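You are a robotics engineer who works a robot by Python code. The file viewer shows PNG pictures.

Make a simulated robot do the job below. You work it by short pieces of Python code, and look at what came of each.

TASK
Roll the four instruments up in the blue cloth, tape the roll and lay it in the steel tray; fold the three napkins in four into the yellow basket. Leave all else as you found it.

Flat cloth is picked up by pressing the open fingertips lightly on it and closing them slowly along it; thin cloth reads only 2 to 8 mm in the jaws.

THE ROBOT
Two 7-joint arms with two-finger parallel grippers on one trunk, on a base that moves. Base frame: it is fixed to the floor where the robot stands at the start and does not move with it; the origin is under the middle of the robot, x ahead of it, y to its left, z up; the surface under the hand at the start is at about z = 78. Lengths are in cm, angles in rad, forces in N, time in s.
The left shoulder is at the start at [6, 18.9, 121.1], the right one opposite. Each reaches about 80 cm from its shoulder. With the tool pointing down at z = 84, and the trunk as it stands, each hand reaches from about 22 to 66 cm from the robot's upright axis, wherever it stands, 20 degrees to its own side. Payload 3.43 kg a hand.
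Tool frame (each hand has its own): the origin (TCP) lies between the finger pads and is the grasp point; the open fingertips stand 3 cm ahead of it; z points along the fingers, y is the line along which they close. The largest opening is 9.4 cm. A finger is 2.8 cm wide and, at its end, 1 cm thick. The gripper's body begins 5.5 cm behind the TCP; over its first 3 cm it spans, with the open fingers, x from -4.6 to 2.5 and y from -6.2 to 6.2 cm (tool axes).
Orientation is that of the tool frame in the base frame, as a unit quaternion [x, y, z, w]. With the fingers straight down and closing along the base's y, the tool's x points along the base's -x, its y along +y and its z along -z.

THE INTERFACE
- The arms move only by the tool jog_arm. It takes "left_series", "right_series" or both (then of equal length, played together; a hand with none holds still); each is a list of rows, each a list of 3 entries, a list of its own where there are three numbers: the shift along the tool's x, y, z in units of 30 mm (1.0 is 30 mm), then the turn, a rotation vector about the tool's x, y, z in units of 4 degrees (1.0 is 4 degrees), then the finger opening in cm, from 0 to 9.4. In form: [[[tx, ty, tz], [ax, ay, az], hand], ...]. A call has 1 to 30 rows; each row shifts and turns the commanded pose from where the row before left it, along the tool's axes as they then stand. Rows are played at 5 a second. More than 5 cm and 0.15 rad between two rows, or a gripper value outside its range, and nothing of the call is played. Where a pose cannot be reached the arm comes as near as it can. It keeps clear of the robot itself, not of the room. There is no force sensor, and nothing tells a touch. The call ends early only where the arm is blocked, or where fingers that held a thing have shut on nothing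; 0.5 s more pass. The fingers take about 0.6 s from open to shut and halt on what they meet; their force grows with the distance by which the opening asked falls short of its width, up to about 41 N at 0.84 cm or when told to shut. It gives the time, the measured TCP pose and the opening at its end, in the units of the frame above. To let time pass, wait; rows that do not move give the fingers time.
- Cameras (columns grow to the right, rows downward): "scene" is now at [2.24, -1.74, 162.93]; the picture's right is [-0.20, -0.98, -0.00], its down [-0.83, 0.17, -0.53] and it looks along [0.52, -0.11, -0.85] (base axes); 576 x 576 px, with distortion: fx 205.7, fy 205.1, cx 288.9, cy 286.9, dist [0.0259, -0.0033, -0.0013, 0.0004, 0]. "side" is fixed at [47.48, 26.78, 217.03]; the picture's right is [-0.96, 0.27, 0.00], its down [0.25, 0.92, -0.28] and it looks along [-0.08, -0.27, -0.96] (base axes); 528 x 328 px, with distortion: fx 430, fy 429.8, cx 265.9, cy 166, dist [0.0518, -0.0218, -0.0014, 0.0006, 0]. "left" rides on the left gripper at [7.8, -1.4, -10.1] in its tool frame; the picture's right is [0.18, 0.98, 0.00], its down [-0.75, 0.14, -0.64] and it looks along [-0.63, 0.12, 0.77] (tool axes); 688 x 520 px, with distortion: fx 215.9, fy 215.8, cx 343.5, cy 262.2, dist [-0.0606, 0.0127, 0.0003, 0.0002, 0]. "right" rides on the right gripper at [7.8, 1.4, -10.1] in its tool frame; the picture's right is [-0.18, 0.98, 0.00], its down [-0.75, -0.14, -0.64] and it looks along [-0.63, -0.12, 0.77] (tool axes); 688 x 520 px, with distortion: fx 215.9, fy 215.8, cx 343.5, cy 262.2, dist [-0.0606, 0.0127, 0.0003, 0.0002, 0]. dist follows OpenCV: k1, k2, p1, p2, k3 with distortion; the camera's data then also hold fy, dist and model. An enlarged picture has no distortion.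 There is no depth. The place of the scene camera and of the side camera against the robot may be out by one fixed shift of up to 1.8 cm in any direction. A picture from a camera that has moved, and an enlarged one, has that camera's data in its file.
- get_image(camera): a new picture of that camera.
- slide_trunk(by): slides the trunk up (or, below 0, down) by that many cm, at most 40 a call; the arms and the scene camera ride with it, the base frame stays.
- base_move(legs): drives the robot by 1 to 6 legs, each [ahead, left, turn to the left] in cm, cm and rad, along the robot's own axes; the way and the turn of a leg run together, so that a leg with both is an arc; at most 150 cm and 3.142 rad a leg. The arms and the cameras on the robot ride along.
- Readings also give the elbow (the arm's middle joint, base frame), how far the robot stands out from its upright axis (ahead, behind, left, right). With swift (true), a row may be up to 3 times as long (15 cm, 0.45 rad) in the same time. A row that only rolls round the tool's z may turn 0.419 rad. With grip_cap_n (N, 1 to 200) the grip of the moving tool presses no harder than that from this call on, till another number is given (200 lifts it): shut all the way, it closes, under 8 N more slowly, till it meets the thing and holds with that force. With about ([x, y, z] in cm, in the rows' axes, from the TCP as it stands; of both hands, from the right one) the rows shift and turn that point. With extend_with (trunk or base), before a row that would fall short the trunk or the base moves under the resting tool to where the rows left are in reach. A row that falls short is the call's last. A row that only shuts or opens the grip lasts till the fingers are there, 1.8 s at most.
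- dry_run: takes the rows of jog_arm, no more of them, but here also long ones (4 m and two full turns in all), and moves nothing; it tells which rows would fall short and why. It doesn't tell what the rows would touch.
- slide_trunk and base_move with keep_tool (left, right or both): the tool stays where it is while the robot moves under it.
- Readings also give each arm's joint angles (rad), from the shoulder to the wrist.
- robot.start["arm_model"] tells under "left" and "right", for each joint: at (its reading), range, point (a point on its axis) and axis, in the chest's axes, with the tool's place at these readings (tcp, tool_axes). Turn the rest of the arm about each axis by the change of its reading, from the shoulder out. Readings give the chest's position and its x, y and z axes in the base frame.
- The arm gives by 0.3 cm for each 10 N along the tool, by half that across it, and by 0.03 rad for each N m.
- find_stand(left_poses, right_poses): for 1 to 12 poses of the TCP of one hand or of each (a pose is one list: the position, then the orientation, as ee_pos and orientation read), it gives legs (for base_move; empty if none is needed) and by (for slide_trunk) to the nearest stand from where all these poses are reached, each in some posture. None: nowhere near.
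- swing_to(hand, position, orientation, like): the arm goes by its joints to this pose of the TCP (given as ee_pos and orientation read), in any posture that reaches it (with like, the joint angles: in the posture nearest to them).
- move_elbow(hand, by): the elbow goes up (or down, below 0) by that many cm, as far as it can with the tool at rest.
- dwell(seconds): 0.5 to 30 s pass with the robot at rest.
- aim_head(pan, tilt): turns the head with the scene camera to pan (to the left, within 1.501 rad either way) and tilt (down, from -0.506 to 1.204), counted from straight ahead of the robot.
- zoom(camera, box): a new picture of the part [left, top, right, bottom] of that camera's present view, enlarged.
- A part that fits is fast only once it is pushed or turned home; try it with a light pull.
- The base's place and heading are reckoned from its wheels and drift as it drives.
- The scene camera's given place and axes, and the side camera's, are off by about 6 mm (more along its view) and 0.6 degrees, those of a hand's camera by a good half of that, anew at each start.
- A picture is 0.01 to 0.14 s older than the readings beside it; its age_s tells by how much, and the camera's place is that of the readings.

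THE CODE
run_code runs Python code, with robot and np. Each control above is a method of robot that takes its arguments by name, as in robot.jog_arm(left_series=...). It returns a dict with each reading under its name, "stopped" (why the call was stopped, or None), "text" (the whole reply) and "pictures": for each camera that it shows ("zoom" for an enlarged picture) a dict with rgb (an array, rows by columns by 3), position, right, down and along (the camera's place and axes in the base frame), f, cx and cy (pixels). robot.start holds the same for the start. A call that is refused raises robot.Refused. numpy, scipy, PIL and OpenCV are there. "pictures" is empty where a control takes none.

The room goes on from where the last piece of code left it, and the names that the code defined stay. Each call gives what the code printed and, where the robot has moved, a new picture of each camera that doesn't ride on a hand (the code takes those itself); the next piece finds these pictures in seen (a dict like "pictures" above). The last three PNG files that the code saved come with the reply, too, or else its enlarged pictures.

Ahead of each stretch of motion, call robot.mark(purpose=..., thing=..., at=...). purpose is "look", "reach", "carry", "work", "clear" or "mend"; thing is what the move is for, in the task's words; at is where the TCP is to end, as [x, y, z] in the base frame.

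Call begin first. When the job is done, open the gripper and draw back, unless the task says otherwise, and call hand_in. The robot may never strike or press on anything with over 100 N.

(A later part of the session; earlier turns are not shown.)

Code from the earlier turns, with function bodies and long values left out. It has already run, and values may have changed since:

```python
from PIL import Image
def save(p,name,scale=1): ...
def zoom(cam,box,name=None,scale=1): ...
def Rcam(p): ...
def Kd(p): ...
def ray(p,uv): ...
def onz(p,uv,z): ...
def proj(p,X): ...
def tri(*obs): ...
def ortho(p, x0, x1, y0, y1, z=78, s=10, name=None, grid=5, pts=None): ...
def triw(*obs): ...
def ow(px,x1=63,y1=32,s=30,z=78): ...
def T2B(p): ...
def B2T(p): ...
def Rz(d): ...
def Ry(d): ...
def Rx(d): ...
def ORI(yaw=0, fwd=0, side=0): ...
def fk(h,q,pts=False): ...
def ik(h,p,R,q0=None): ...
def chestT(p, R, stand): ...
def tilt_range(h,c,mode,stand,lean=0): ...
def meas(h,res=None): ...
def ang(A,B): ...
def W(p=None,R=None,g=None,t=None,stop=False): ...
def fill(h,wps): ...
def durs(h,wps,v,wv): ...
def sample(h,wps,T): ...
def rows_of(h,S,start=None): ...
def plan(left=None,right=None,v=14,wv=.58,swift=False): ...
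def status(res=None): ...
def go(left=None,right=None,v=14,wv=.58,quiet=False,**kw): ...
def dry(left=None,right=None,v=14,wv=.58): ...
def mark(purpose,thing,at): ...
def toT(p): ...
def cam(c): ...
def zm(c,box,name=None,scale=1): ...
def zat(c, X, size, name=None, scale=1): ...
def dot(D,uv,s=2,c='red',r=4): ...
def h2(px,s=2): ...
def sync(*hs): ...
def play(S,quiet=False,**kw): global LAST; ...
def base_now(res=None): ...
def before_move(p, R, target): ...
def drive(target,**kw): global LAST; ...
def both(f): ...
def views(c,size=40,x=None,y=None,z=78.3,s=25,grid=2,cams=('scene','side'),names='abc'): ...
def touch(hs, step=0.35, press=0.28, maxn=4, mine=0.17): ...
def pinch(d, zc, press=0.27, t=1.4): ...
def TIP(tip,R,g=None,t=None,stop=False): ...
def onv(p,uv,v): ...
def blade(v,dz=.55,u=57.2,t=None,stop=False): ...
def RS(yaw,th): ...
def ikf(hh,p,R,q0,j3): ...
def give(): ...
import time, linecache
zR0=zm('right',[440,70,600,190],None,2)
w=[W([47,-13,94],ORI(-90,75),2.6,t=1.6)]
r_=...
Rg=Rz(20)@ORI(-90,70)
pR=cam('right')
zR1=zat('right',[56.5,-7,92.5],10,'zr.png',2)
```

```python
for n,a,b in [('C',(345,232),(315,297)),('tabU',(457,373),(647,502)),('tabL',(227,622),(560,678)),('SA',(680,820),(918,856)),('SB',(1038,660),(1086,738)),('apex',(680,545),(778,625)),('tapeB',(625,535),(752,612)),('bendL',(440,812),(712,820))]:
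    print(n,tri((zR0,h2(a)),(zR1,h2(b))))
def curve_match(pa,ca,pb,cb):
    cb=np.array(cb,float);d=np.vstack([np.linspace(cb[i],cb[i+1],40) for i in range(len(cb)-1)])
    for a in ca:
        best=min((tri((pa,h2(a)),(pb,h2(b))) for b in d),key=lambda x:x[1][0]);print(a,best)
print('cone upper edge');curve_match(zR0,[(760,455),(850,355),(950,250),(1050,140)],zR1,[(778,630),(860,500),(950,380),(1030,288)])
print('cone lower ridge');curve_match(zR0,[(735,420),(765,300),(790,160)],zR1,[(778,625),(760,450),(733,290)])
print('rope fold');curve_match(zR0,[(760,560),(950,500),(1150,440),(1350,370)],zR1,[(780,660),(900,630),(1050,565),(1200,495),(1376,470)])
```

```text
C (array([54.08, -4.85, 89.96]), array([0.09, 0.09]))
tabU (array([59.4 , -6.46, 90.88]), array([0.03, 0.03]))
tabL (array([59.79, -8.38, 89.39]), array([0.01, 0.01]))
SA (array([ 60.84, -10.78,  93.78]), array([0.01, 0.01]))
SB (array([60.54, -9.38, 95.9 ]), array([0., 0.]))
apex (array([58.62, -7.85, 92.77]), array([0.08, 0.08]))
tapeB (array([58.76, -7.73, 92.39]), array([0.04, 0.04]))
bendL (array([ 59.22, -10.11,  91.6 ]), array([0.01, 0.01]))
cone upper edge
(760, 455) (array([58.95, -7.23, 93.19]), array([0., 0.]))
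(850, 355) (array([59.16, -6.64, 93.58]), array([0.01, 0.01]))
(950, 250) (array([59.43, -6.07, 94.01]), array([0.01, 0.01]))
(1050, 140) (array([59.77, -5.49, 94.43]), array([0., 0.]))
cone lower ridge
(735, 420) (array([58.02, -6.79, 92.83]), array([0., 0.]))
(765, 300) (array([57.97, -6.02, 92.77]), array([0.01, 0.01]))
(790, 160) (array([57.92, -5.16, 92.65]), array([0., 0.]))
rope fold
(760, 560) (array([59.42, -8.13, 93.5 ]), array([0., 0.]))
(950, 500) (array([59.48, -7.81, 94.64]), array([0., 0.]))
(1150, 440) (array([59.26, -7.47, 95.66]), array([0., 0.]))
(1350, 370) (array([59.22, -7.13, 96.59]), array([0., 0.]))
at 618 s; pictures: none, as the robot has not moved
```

```python
Rg=Rz(12)@ORI(-90,72)
tip=np.array([59.3,-5.9,92.75])
w=[TIP(tip-3.2*Rg[:,2]+[0,-.8,0],Rg,2.8,t=1.0),TIP(tip,Rg,2.8,t=1.0,stop=True)]
r_=dry(right=w+[TIP([54,-3,87.5],Rg,0,t=2)])
if 'every row' in r_['text']:
    mark('mend','blue cloth',tip-3*Rg[:,2])
    go(right=w)
    zR1=zat('right',[58.5,-6.5,92.5],10,'zr.png',2)
    zS=zat('scene',[56,-7,93],18,'zs.png',1)
```

```text
20 rows; every row is in reach
l p [ 57.02  -6.84 109.05] err [0.02 0.16 0.05] aerr 0.004 g 0.17 q [-0.48  0.6   0.16  1.47  0.    0.91  0.56] elb [ 36.   4. 143.]
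r p [56.68 -6.4  93.69] err [0.17 0.09 0.01] aerr 0.008 g 2.81 q [-0.54  0.56  1.27  1.37  0.34 -1.3   1.58] elb [ 36. -11. 127.]
t 620.2 stopped None base [9.28, -6.06, -0.132] chest [9.55, -5.81, 121.22]
at 621 s; pictures: scene, side, zr.png, zs.png
```

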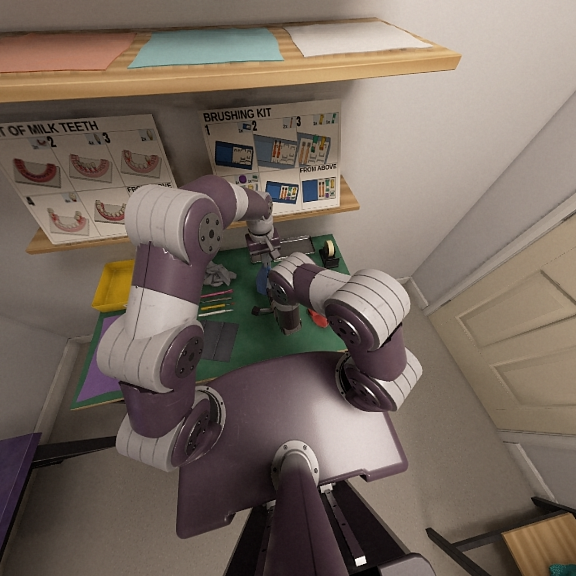

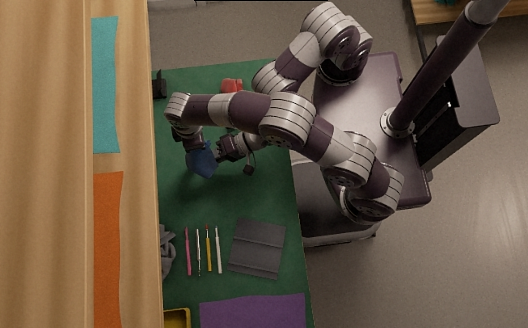

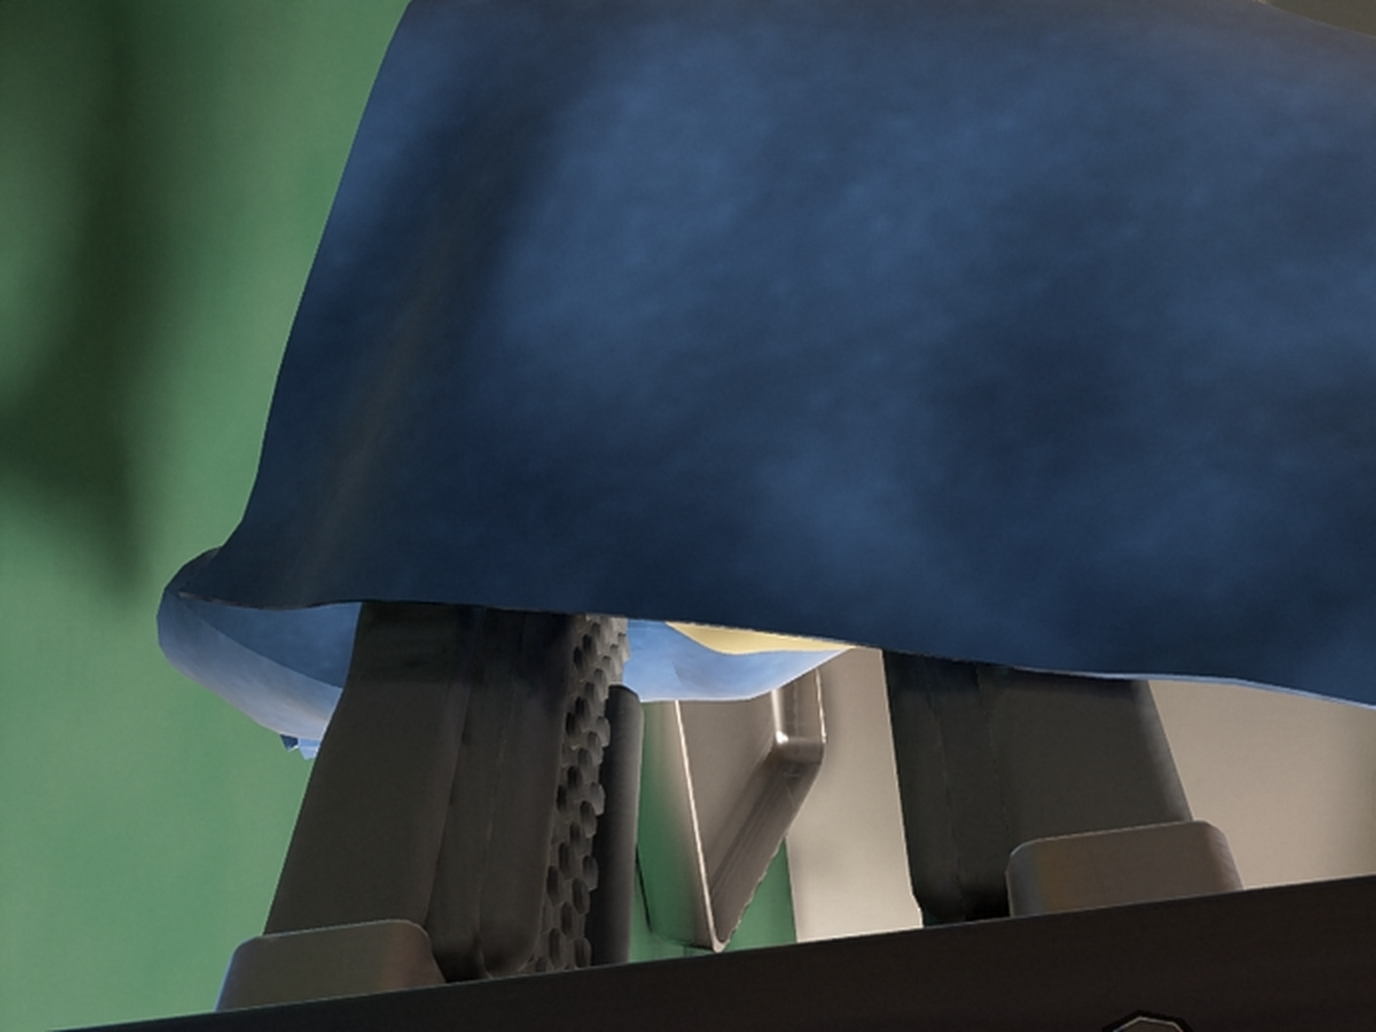

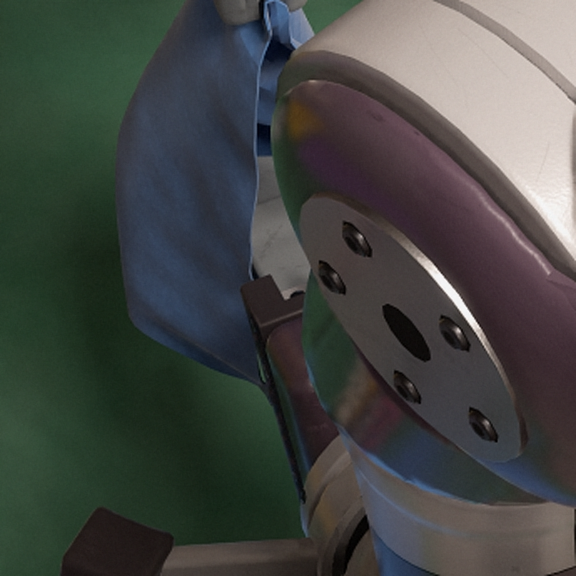

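```python
zL=zm('left',[280,120,400,210],'zl.png',2)
```

```text
at 621 s; pictures: zl.png
```

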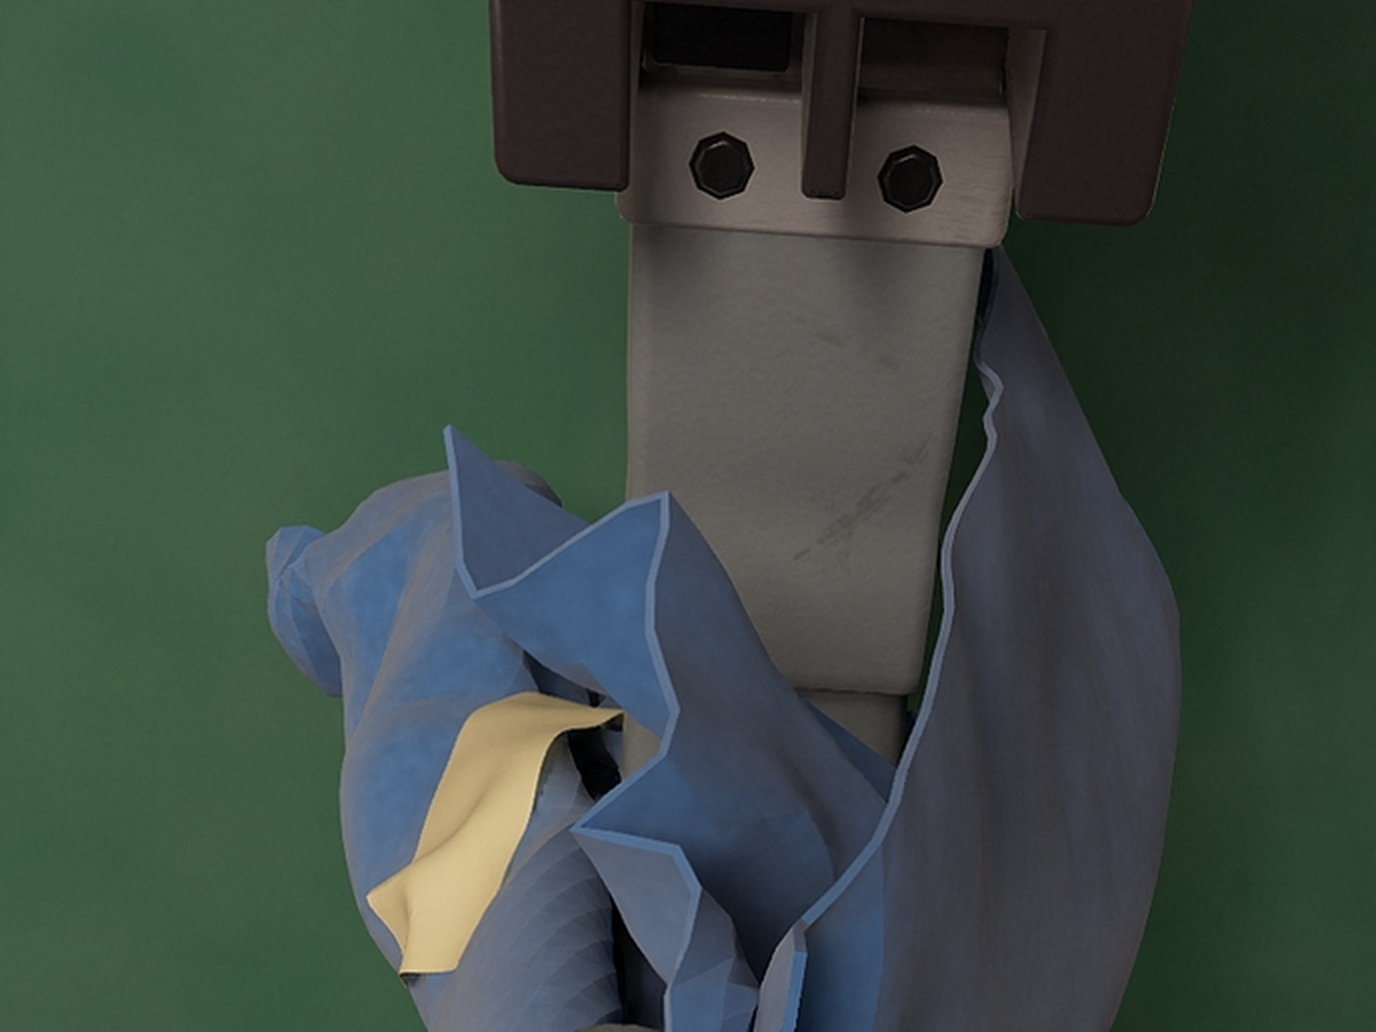

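```python
go(right=[W(None,None,.8,t=.8),W(None,None,0,t=.4),W(t=.4)],quiet=True);print(give())
mark('mend','tape',[53,-5,90.5])
go(right=[TIP([55.5,-4.5,89.3],Rg,0,t=1.6)],quiet=True);print(give())
zL=zm('left',[250,90,430,225],'zl.png',2)
pR=cam('right');Image.fromarray(pR['rgb']).resize((1376,1040),Image.LANCZOS).save('r.png')
```

```text
([array([0.01, 0.16, 0.05]), array([0.21, 0.03, 0.06])], 0.17, 0.17)
([array([ 0.01,  0.17, -0.09]), array([0.2 , 0.12, 0.05])], 0.17, 0.17)
at 631 s; pictures: scene, side, zl.png, r.png
```

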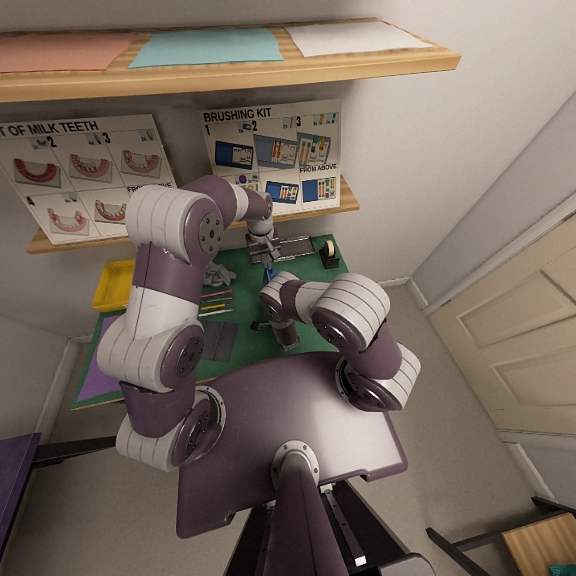

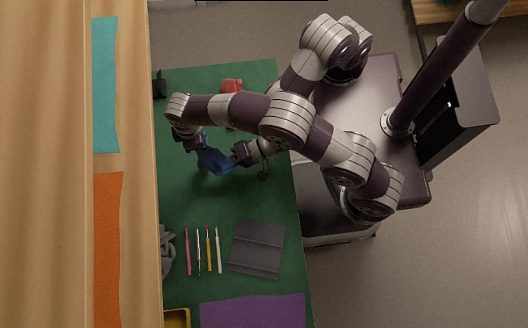

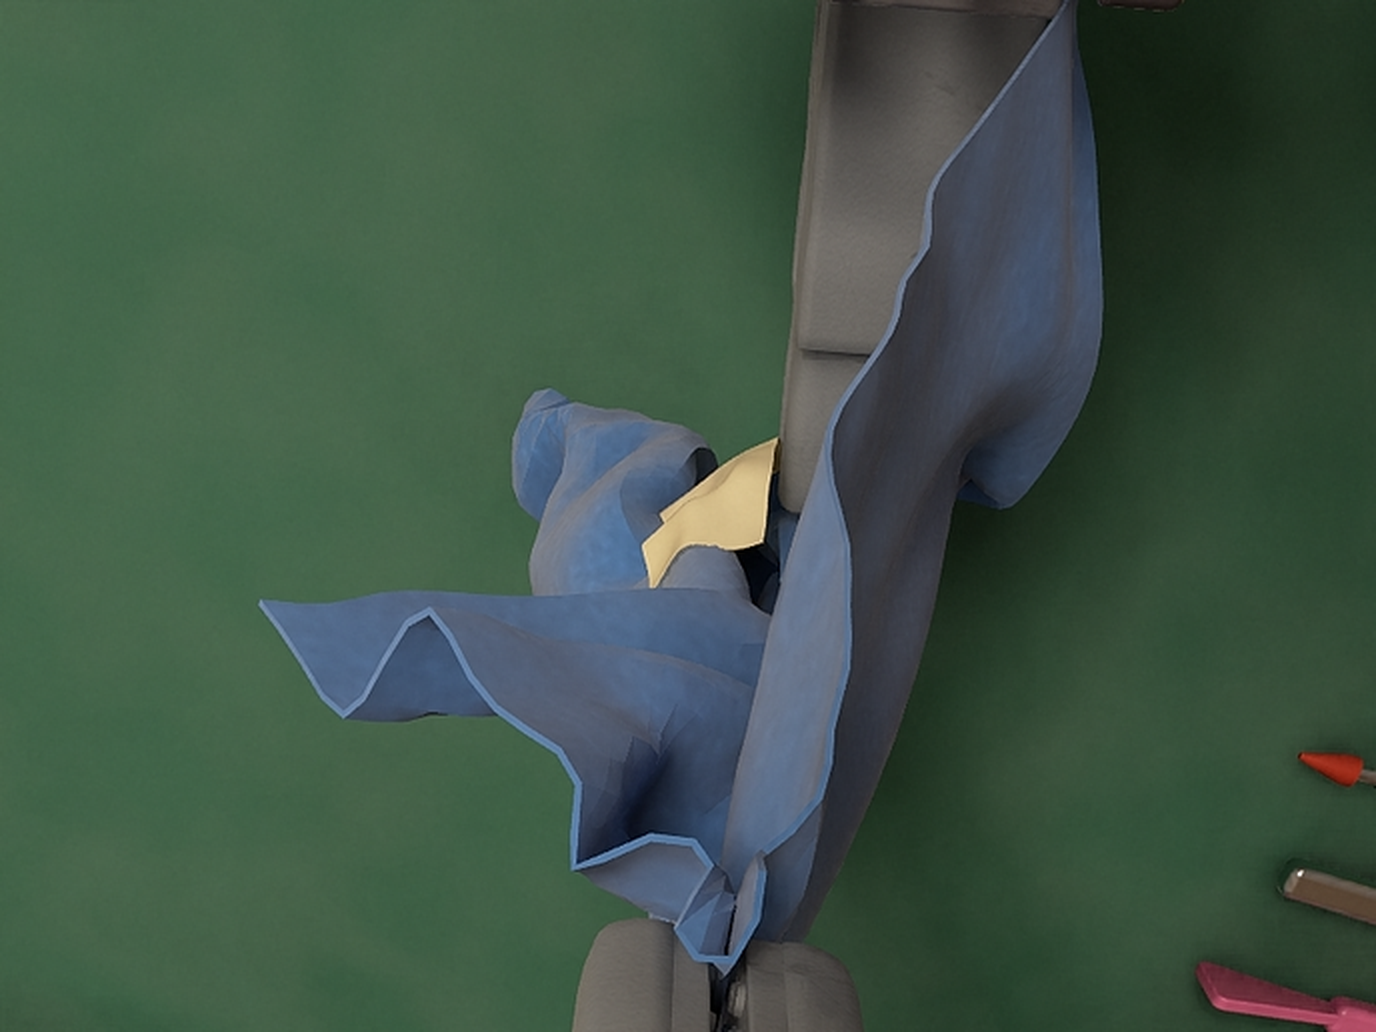

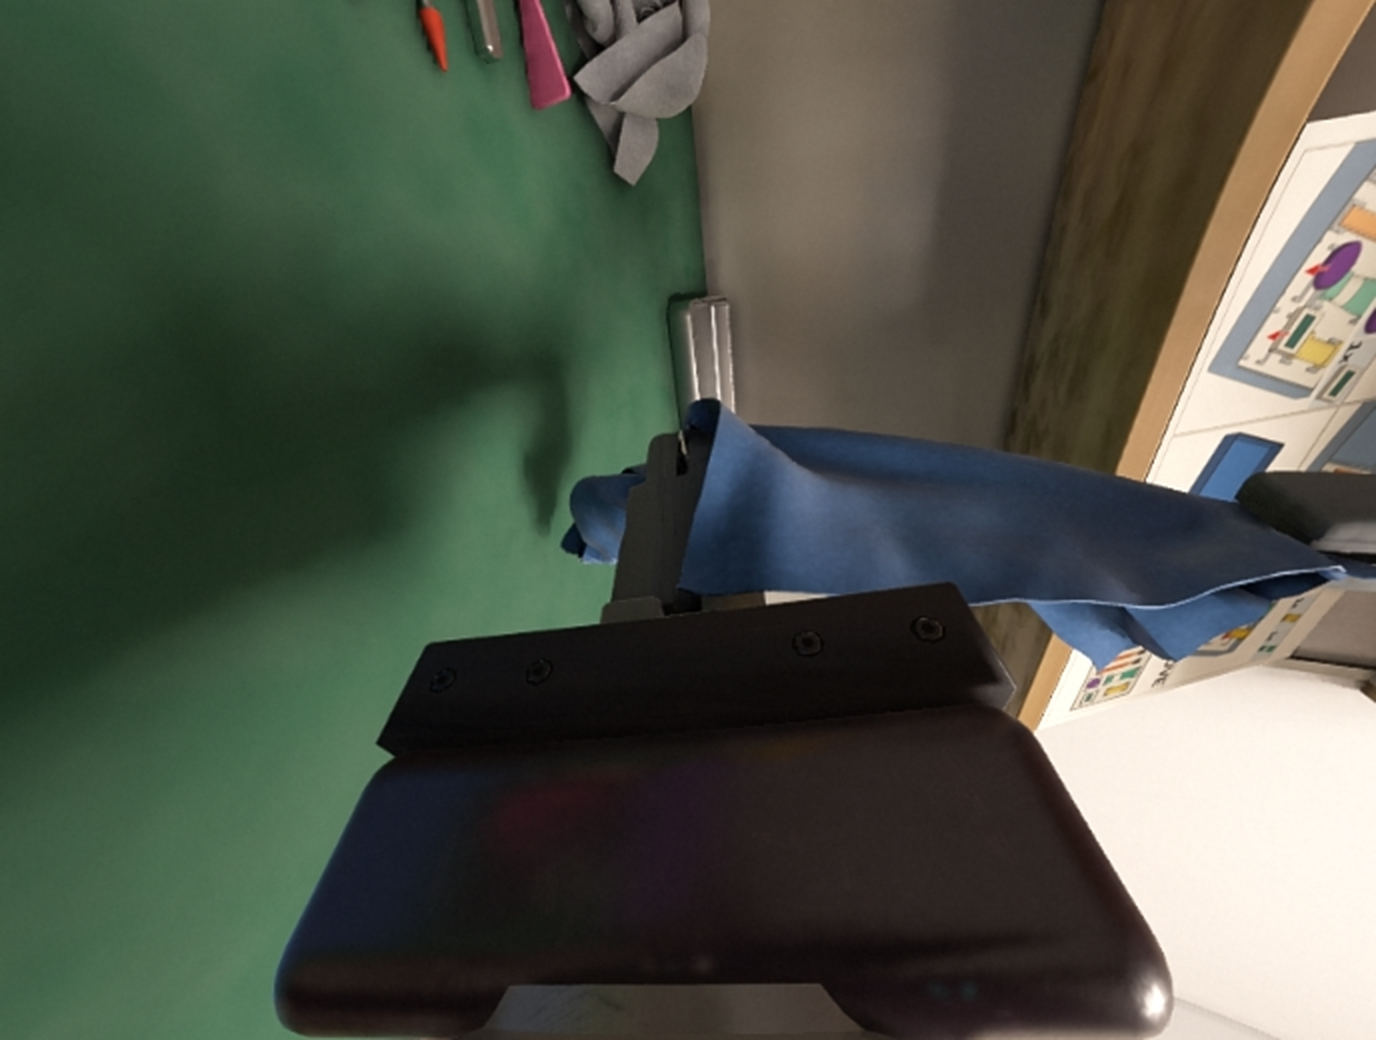

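```python
t0=time.time()
go(right=[TIP([53.8,-4,87.8],Rg,0,t=1.2)],quiet=True);print(give())
zL=zm('left',[250,90,430,225],'zl.png',2)
zR=zm('right',[290,170,410,260],'zr.png',2);print(time.time()-t0)
```

```text
([array([-0.02,  0.18, -0.2 ]), array([0.23, 0.07, 0.27])], 0.17, 0.17)
21.320500135421753
at 634 s; pictures: scene, side, zl.png, zr.png
```

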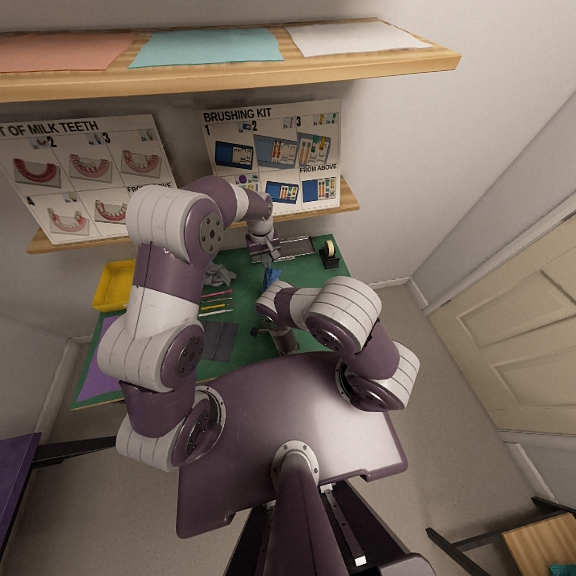

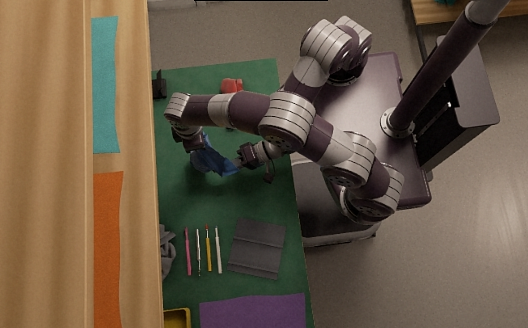

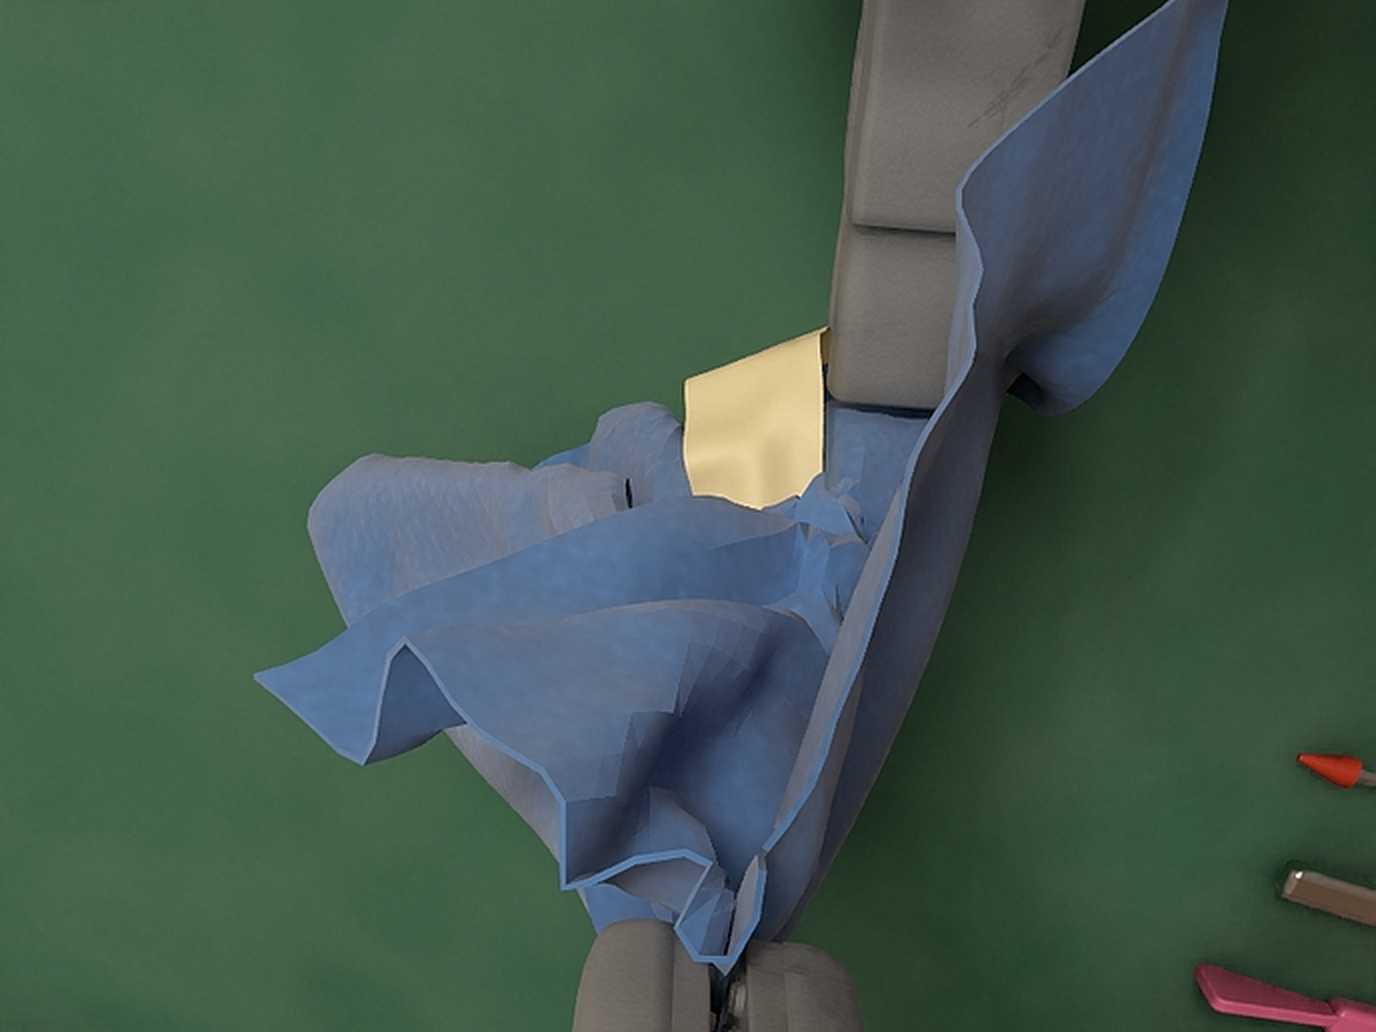

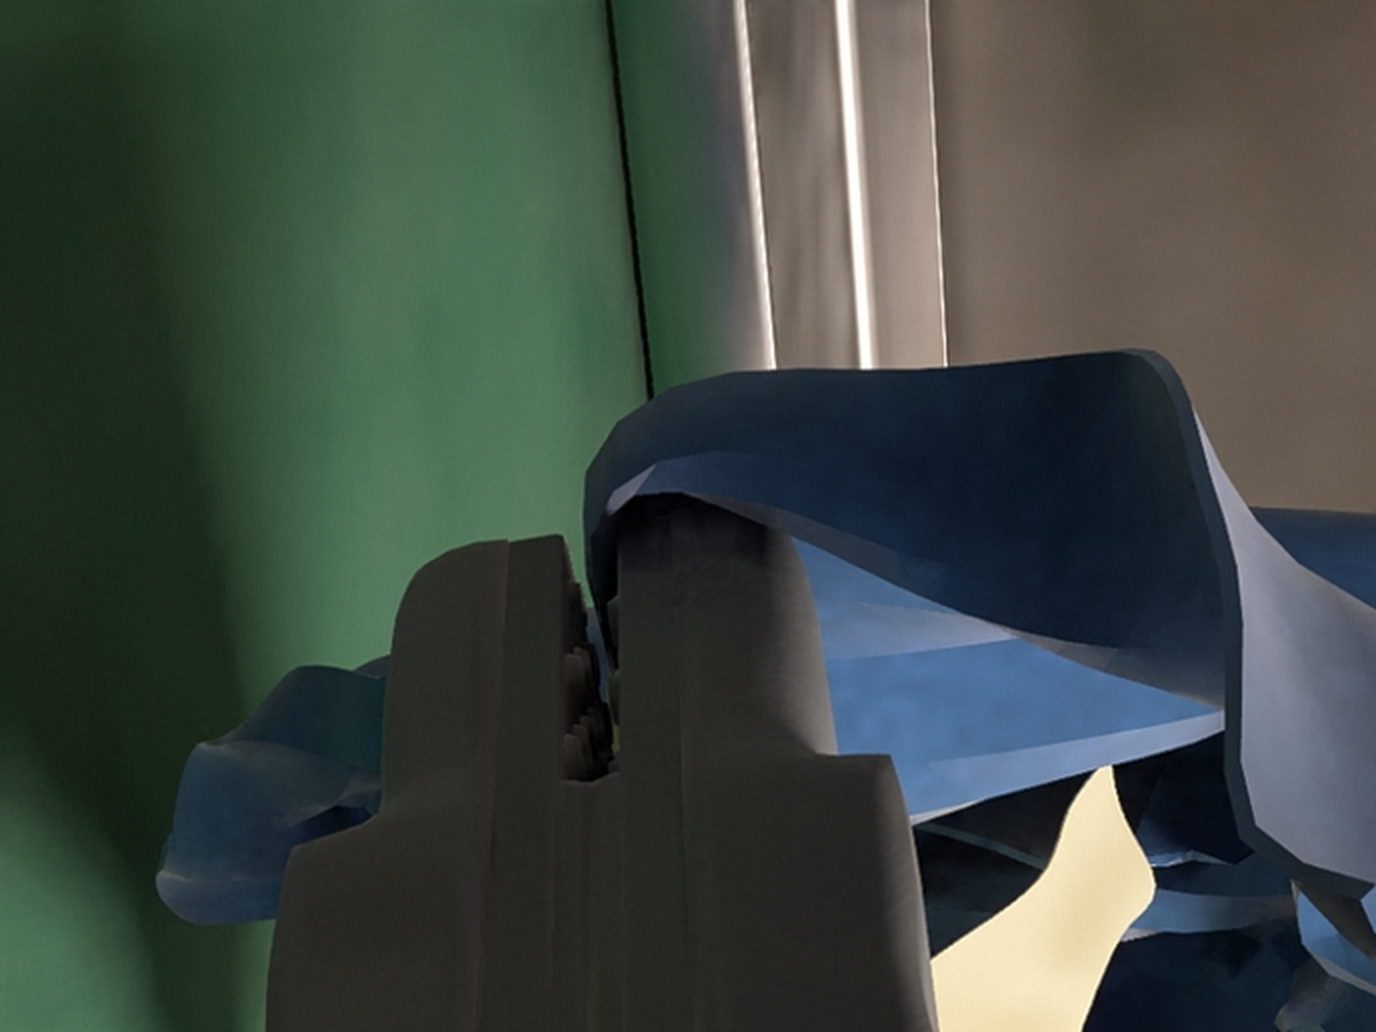

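```python
w=[TIP([66.5,-1,97],ORI(5,15),0,t=2.0)]
r_=dry(left=w)
if 'every row' in r_['text']:
    mark('mend','blue cloth',[65.7,-1,100])
    go(left=w)
    pL=cam('left');Image.fromarray(pL['rgb']).resize((1376,1040),Image.LANCZOS).save('l.png')
    pR=cam('right');Image.fromarray(pR['rgb']).resize((1376,1040),Image.LANCZOS).save('r.png')
    zD=zat('side',[58,-4,88],30,'zd.png',2)
```

```text
10 rows; every row is in reach
l p [65.72 -0.87 99.91] err [0.   0.13 0.01] aerr 0.004 g 0.17 q [-0.34  0.77  0.26  1.4  -0.18  0.48  0.58] elb [ 41.   6. 138.]
r p [51.16 -4.45 88.77] err [0.15 0.14 0.04] aerr 0.009 g 0.17 q [-0.75  0.73  1.32  1.26  0.53 -1.4   1.66] elb [ 33.  -8. 123.]
t 637.0 stopped None base [9.28, -6.06, -0.132] chest [9.58, -5.79, 121.21]
at 637 s; pictures: scene, side, l.png, r.png, zd.png
```

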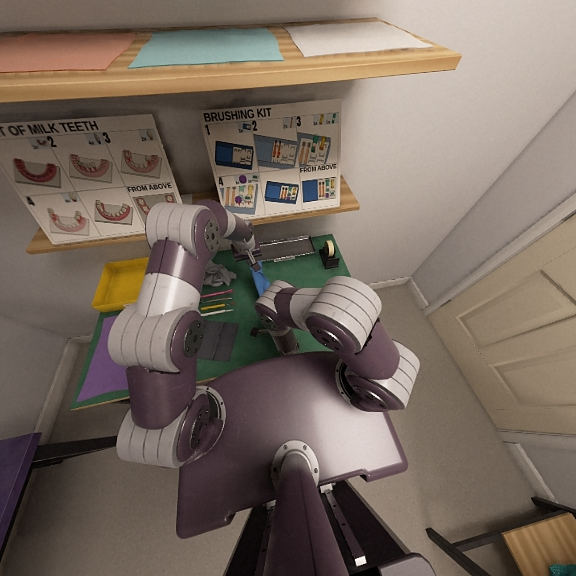

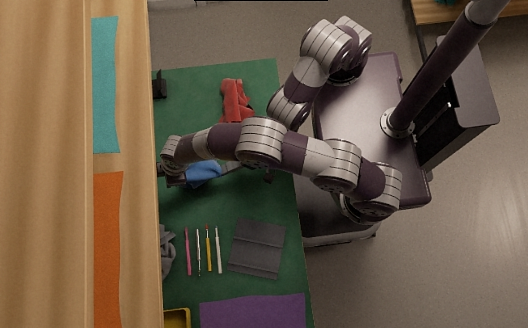

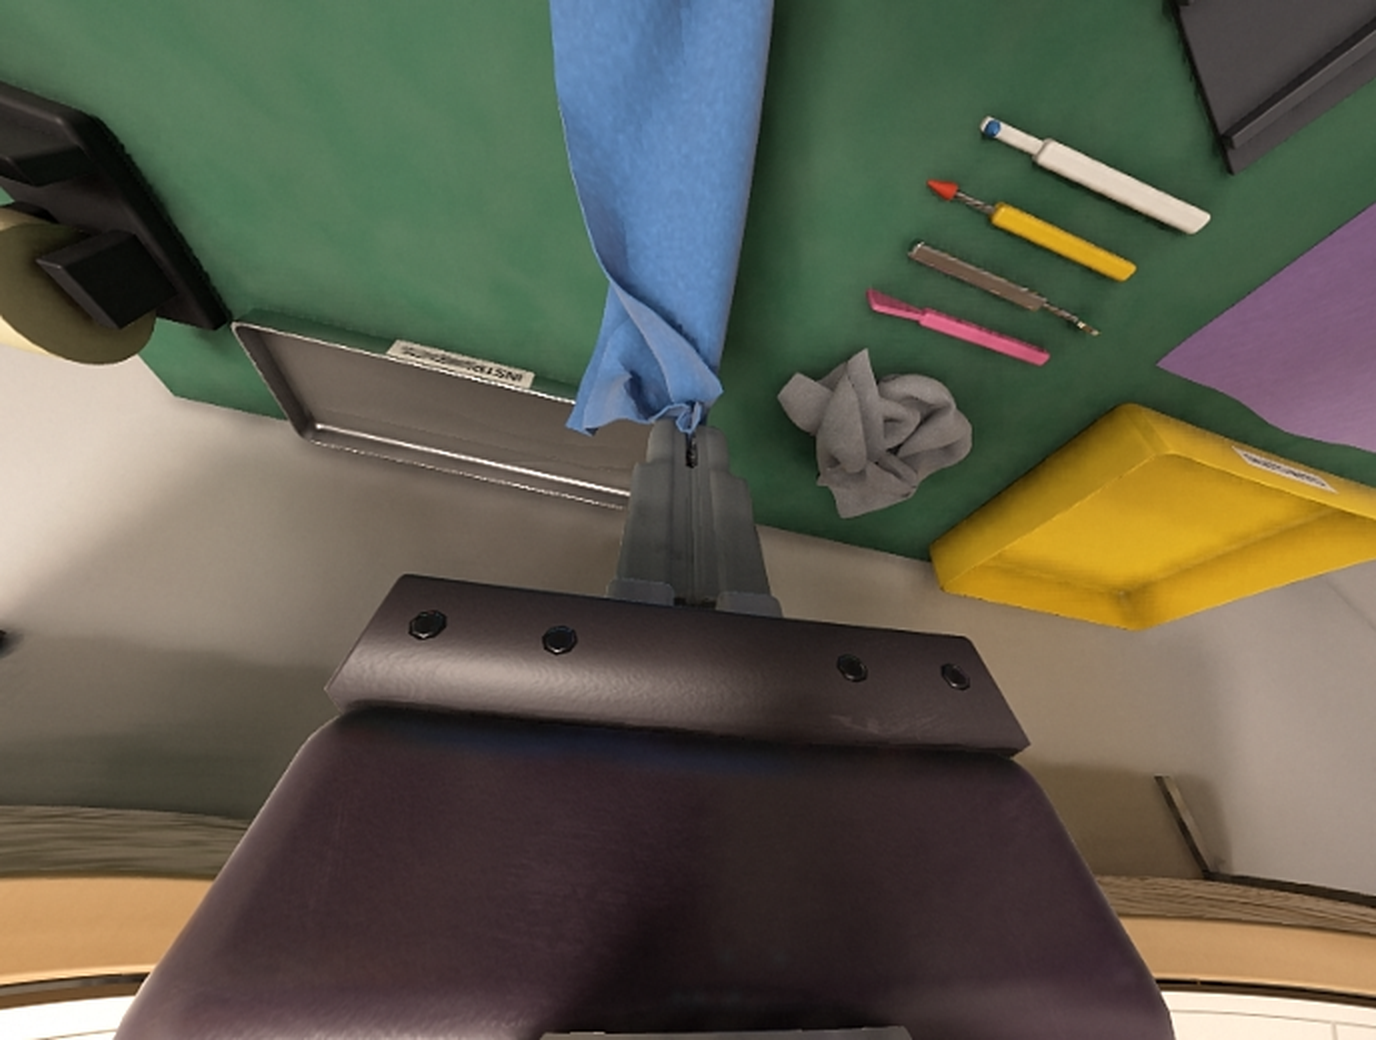

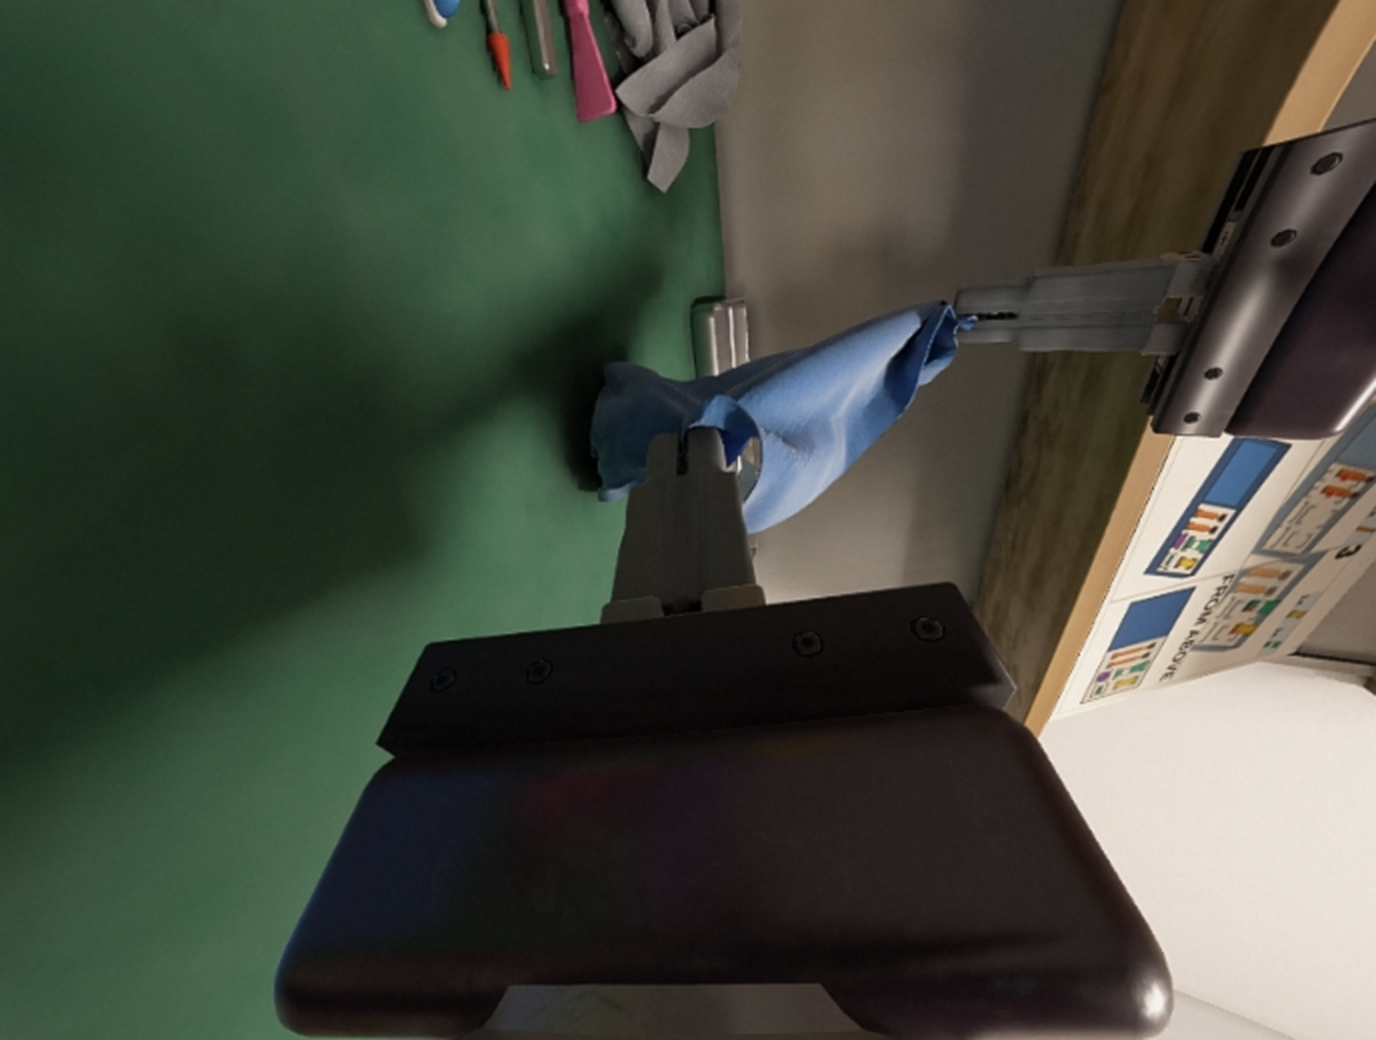

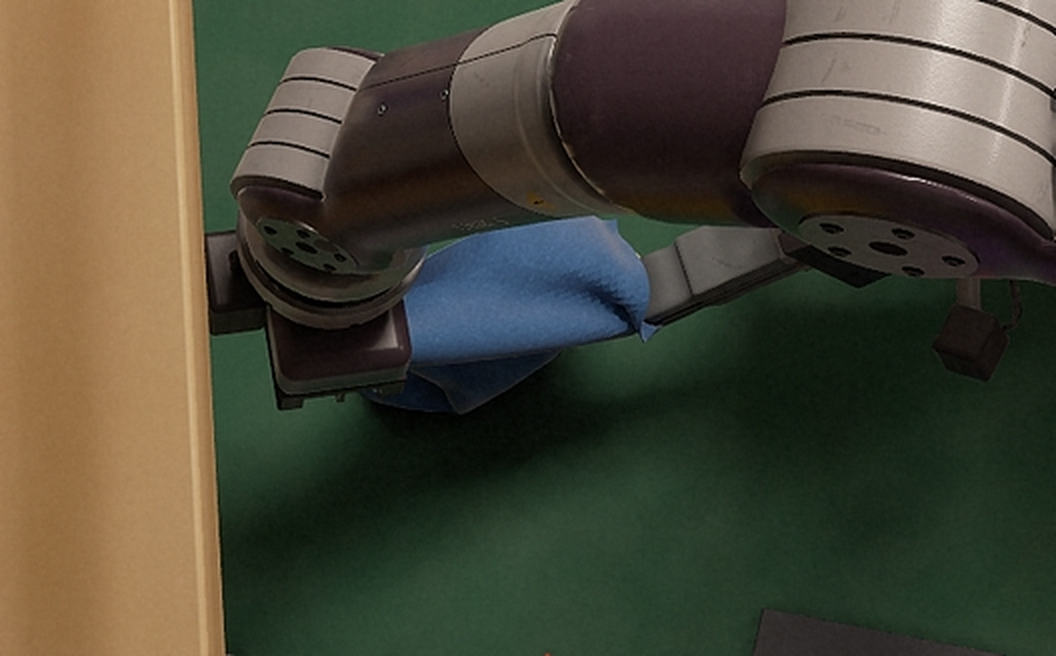

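```python
zR=zm('right',[285,165,425,270],'zr.png',2)
zS=zat('scene',[58,-5,88],26,'zs.png',2)
```

```text
at 637 s; pictures: zr.png, zs.png
```

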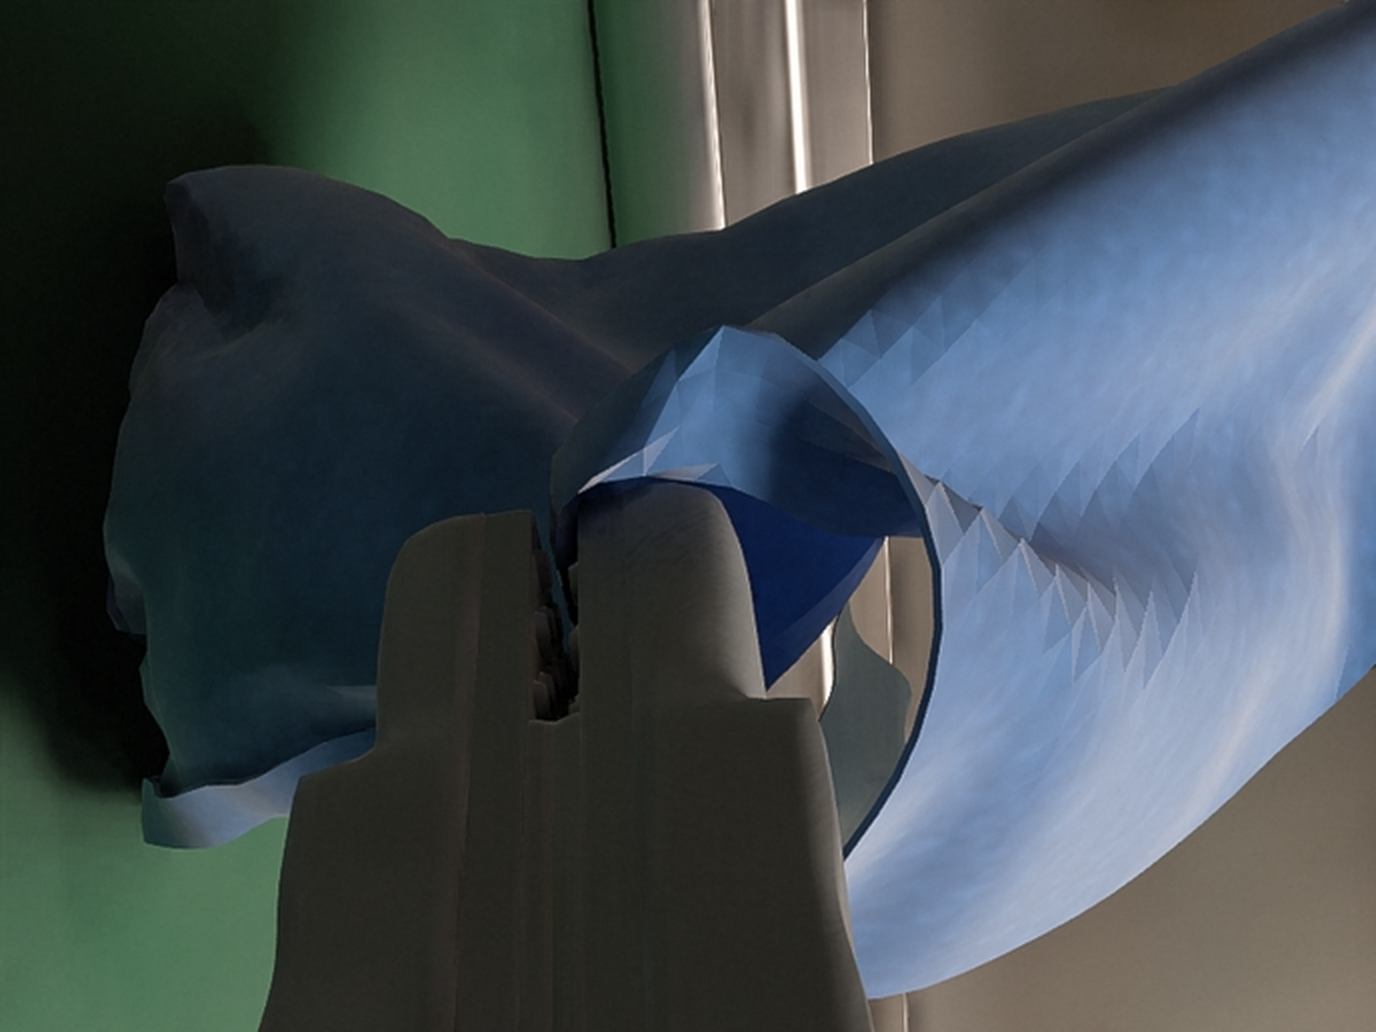

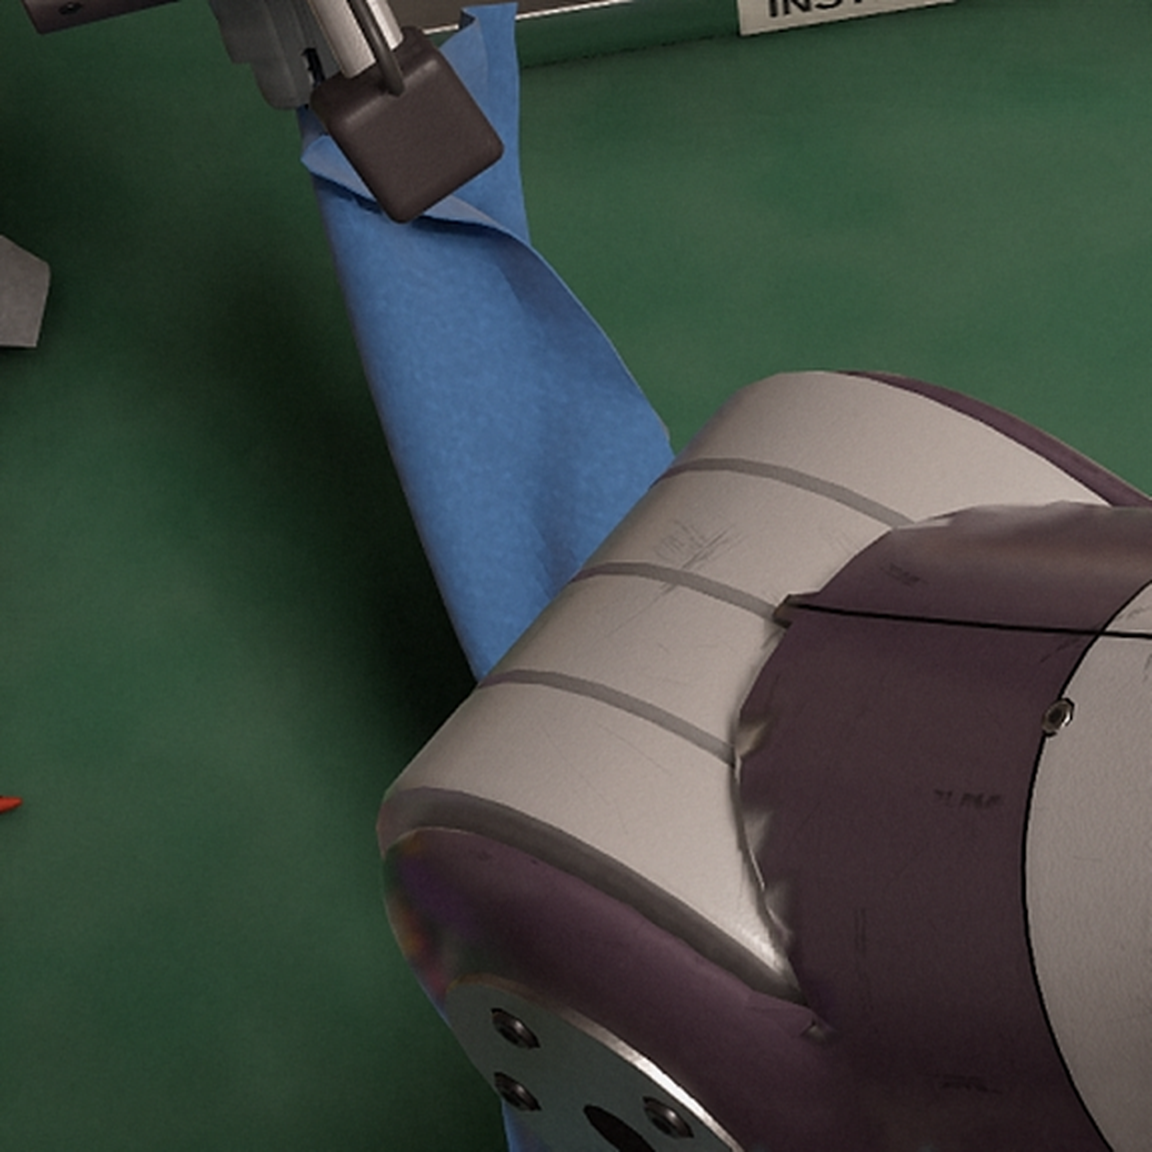

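```python
Rg2=Rz(5)@ORI(-90,68)
wl=[TIP([62,1,97],ORI(5,8),0,t=1.2),TIP([56,1,92],ORI(5),0,t=1.2)]
wr=[TIP([54.5,-11,90],Rg,0,t=1.2),TIP([56,-17.5,90],Rg2,0,t=1.2)]
r_=dry(left=wl,right=wr)
if 'every row' in r_['text']:
    mark('mend','blue cloth',[56,1,95])
    go(left=wl,right=wr);print(give())
    pL=cam('left');Image.fromarray(pL['rgb']).resize((1376,1040),Image.LANCZOS).save('l.png')
    pR=cam('right');Image.fromarray(pR['rgb']).resize((1376,1040),Image.LANCZOS).save('r.png')
    zD=zat('side',[58,-8,88],34,'zd.png',2)
```

```text
12 rows; every row is in reach
l p [56.    1.08 95.03] err [0.   0.08 0.03] aerr 0.009 g 0.17 q [-0.32  0.72  0.35  1.57  0.02  0.49  0.39] elb [ 41.   6. 138.]
r p [ 53.4  -17.61  91.16] err [0.17 0.13 0.04] aerr 0.008 g 0.17 q [-0.22  0.54  1.38  1.47  0.13 -1.43  1.6 ] elb [ 38. -19. 126.]
t 639.8 stopped None base [9.28, -6.06, -0.132] chest [9.58, -5.83, 121.21]
([array([0.  , 0.08, 0.03]), array([0.17, 0.13, 0.04])], 0.17, 0.17)
at 641 s; pictures: scene, side, l.png, r.png, zd.png
```

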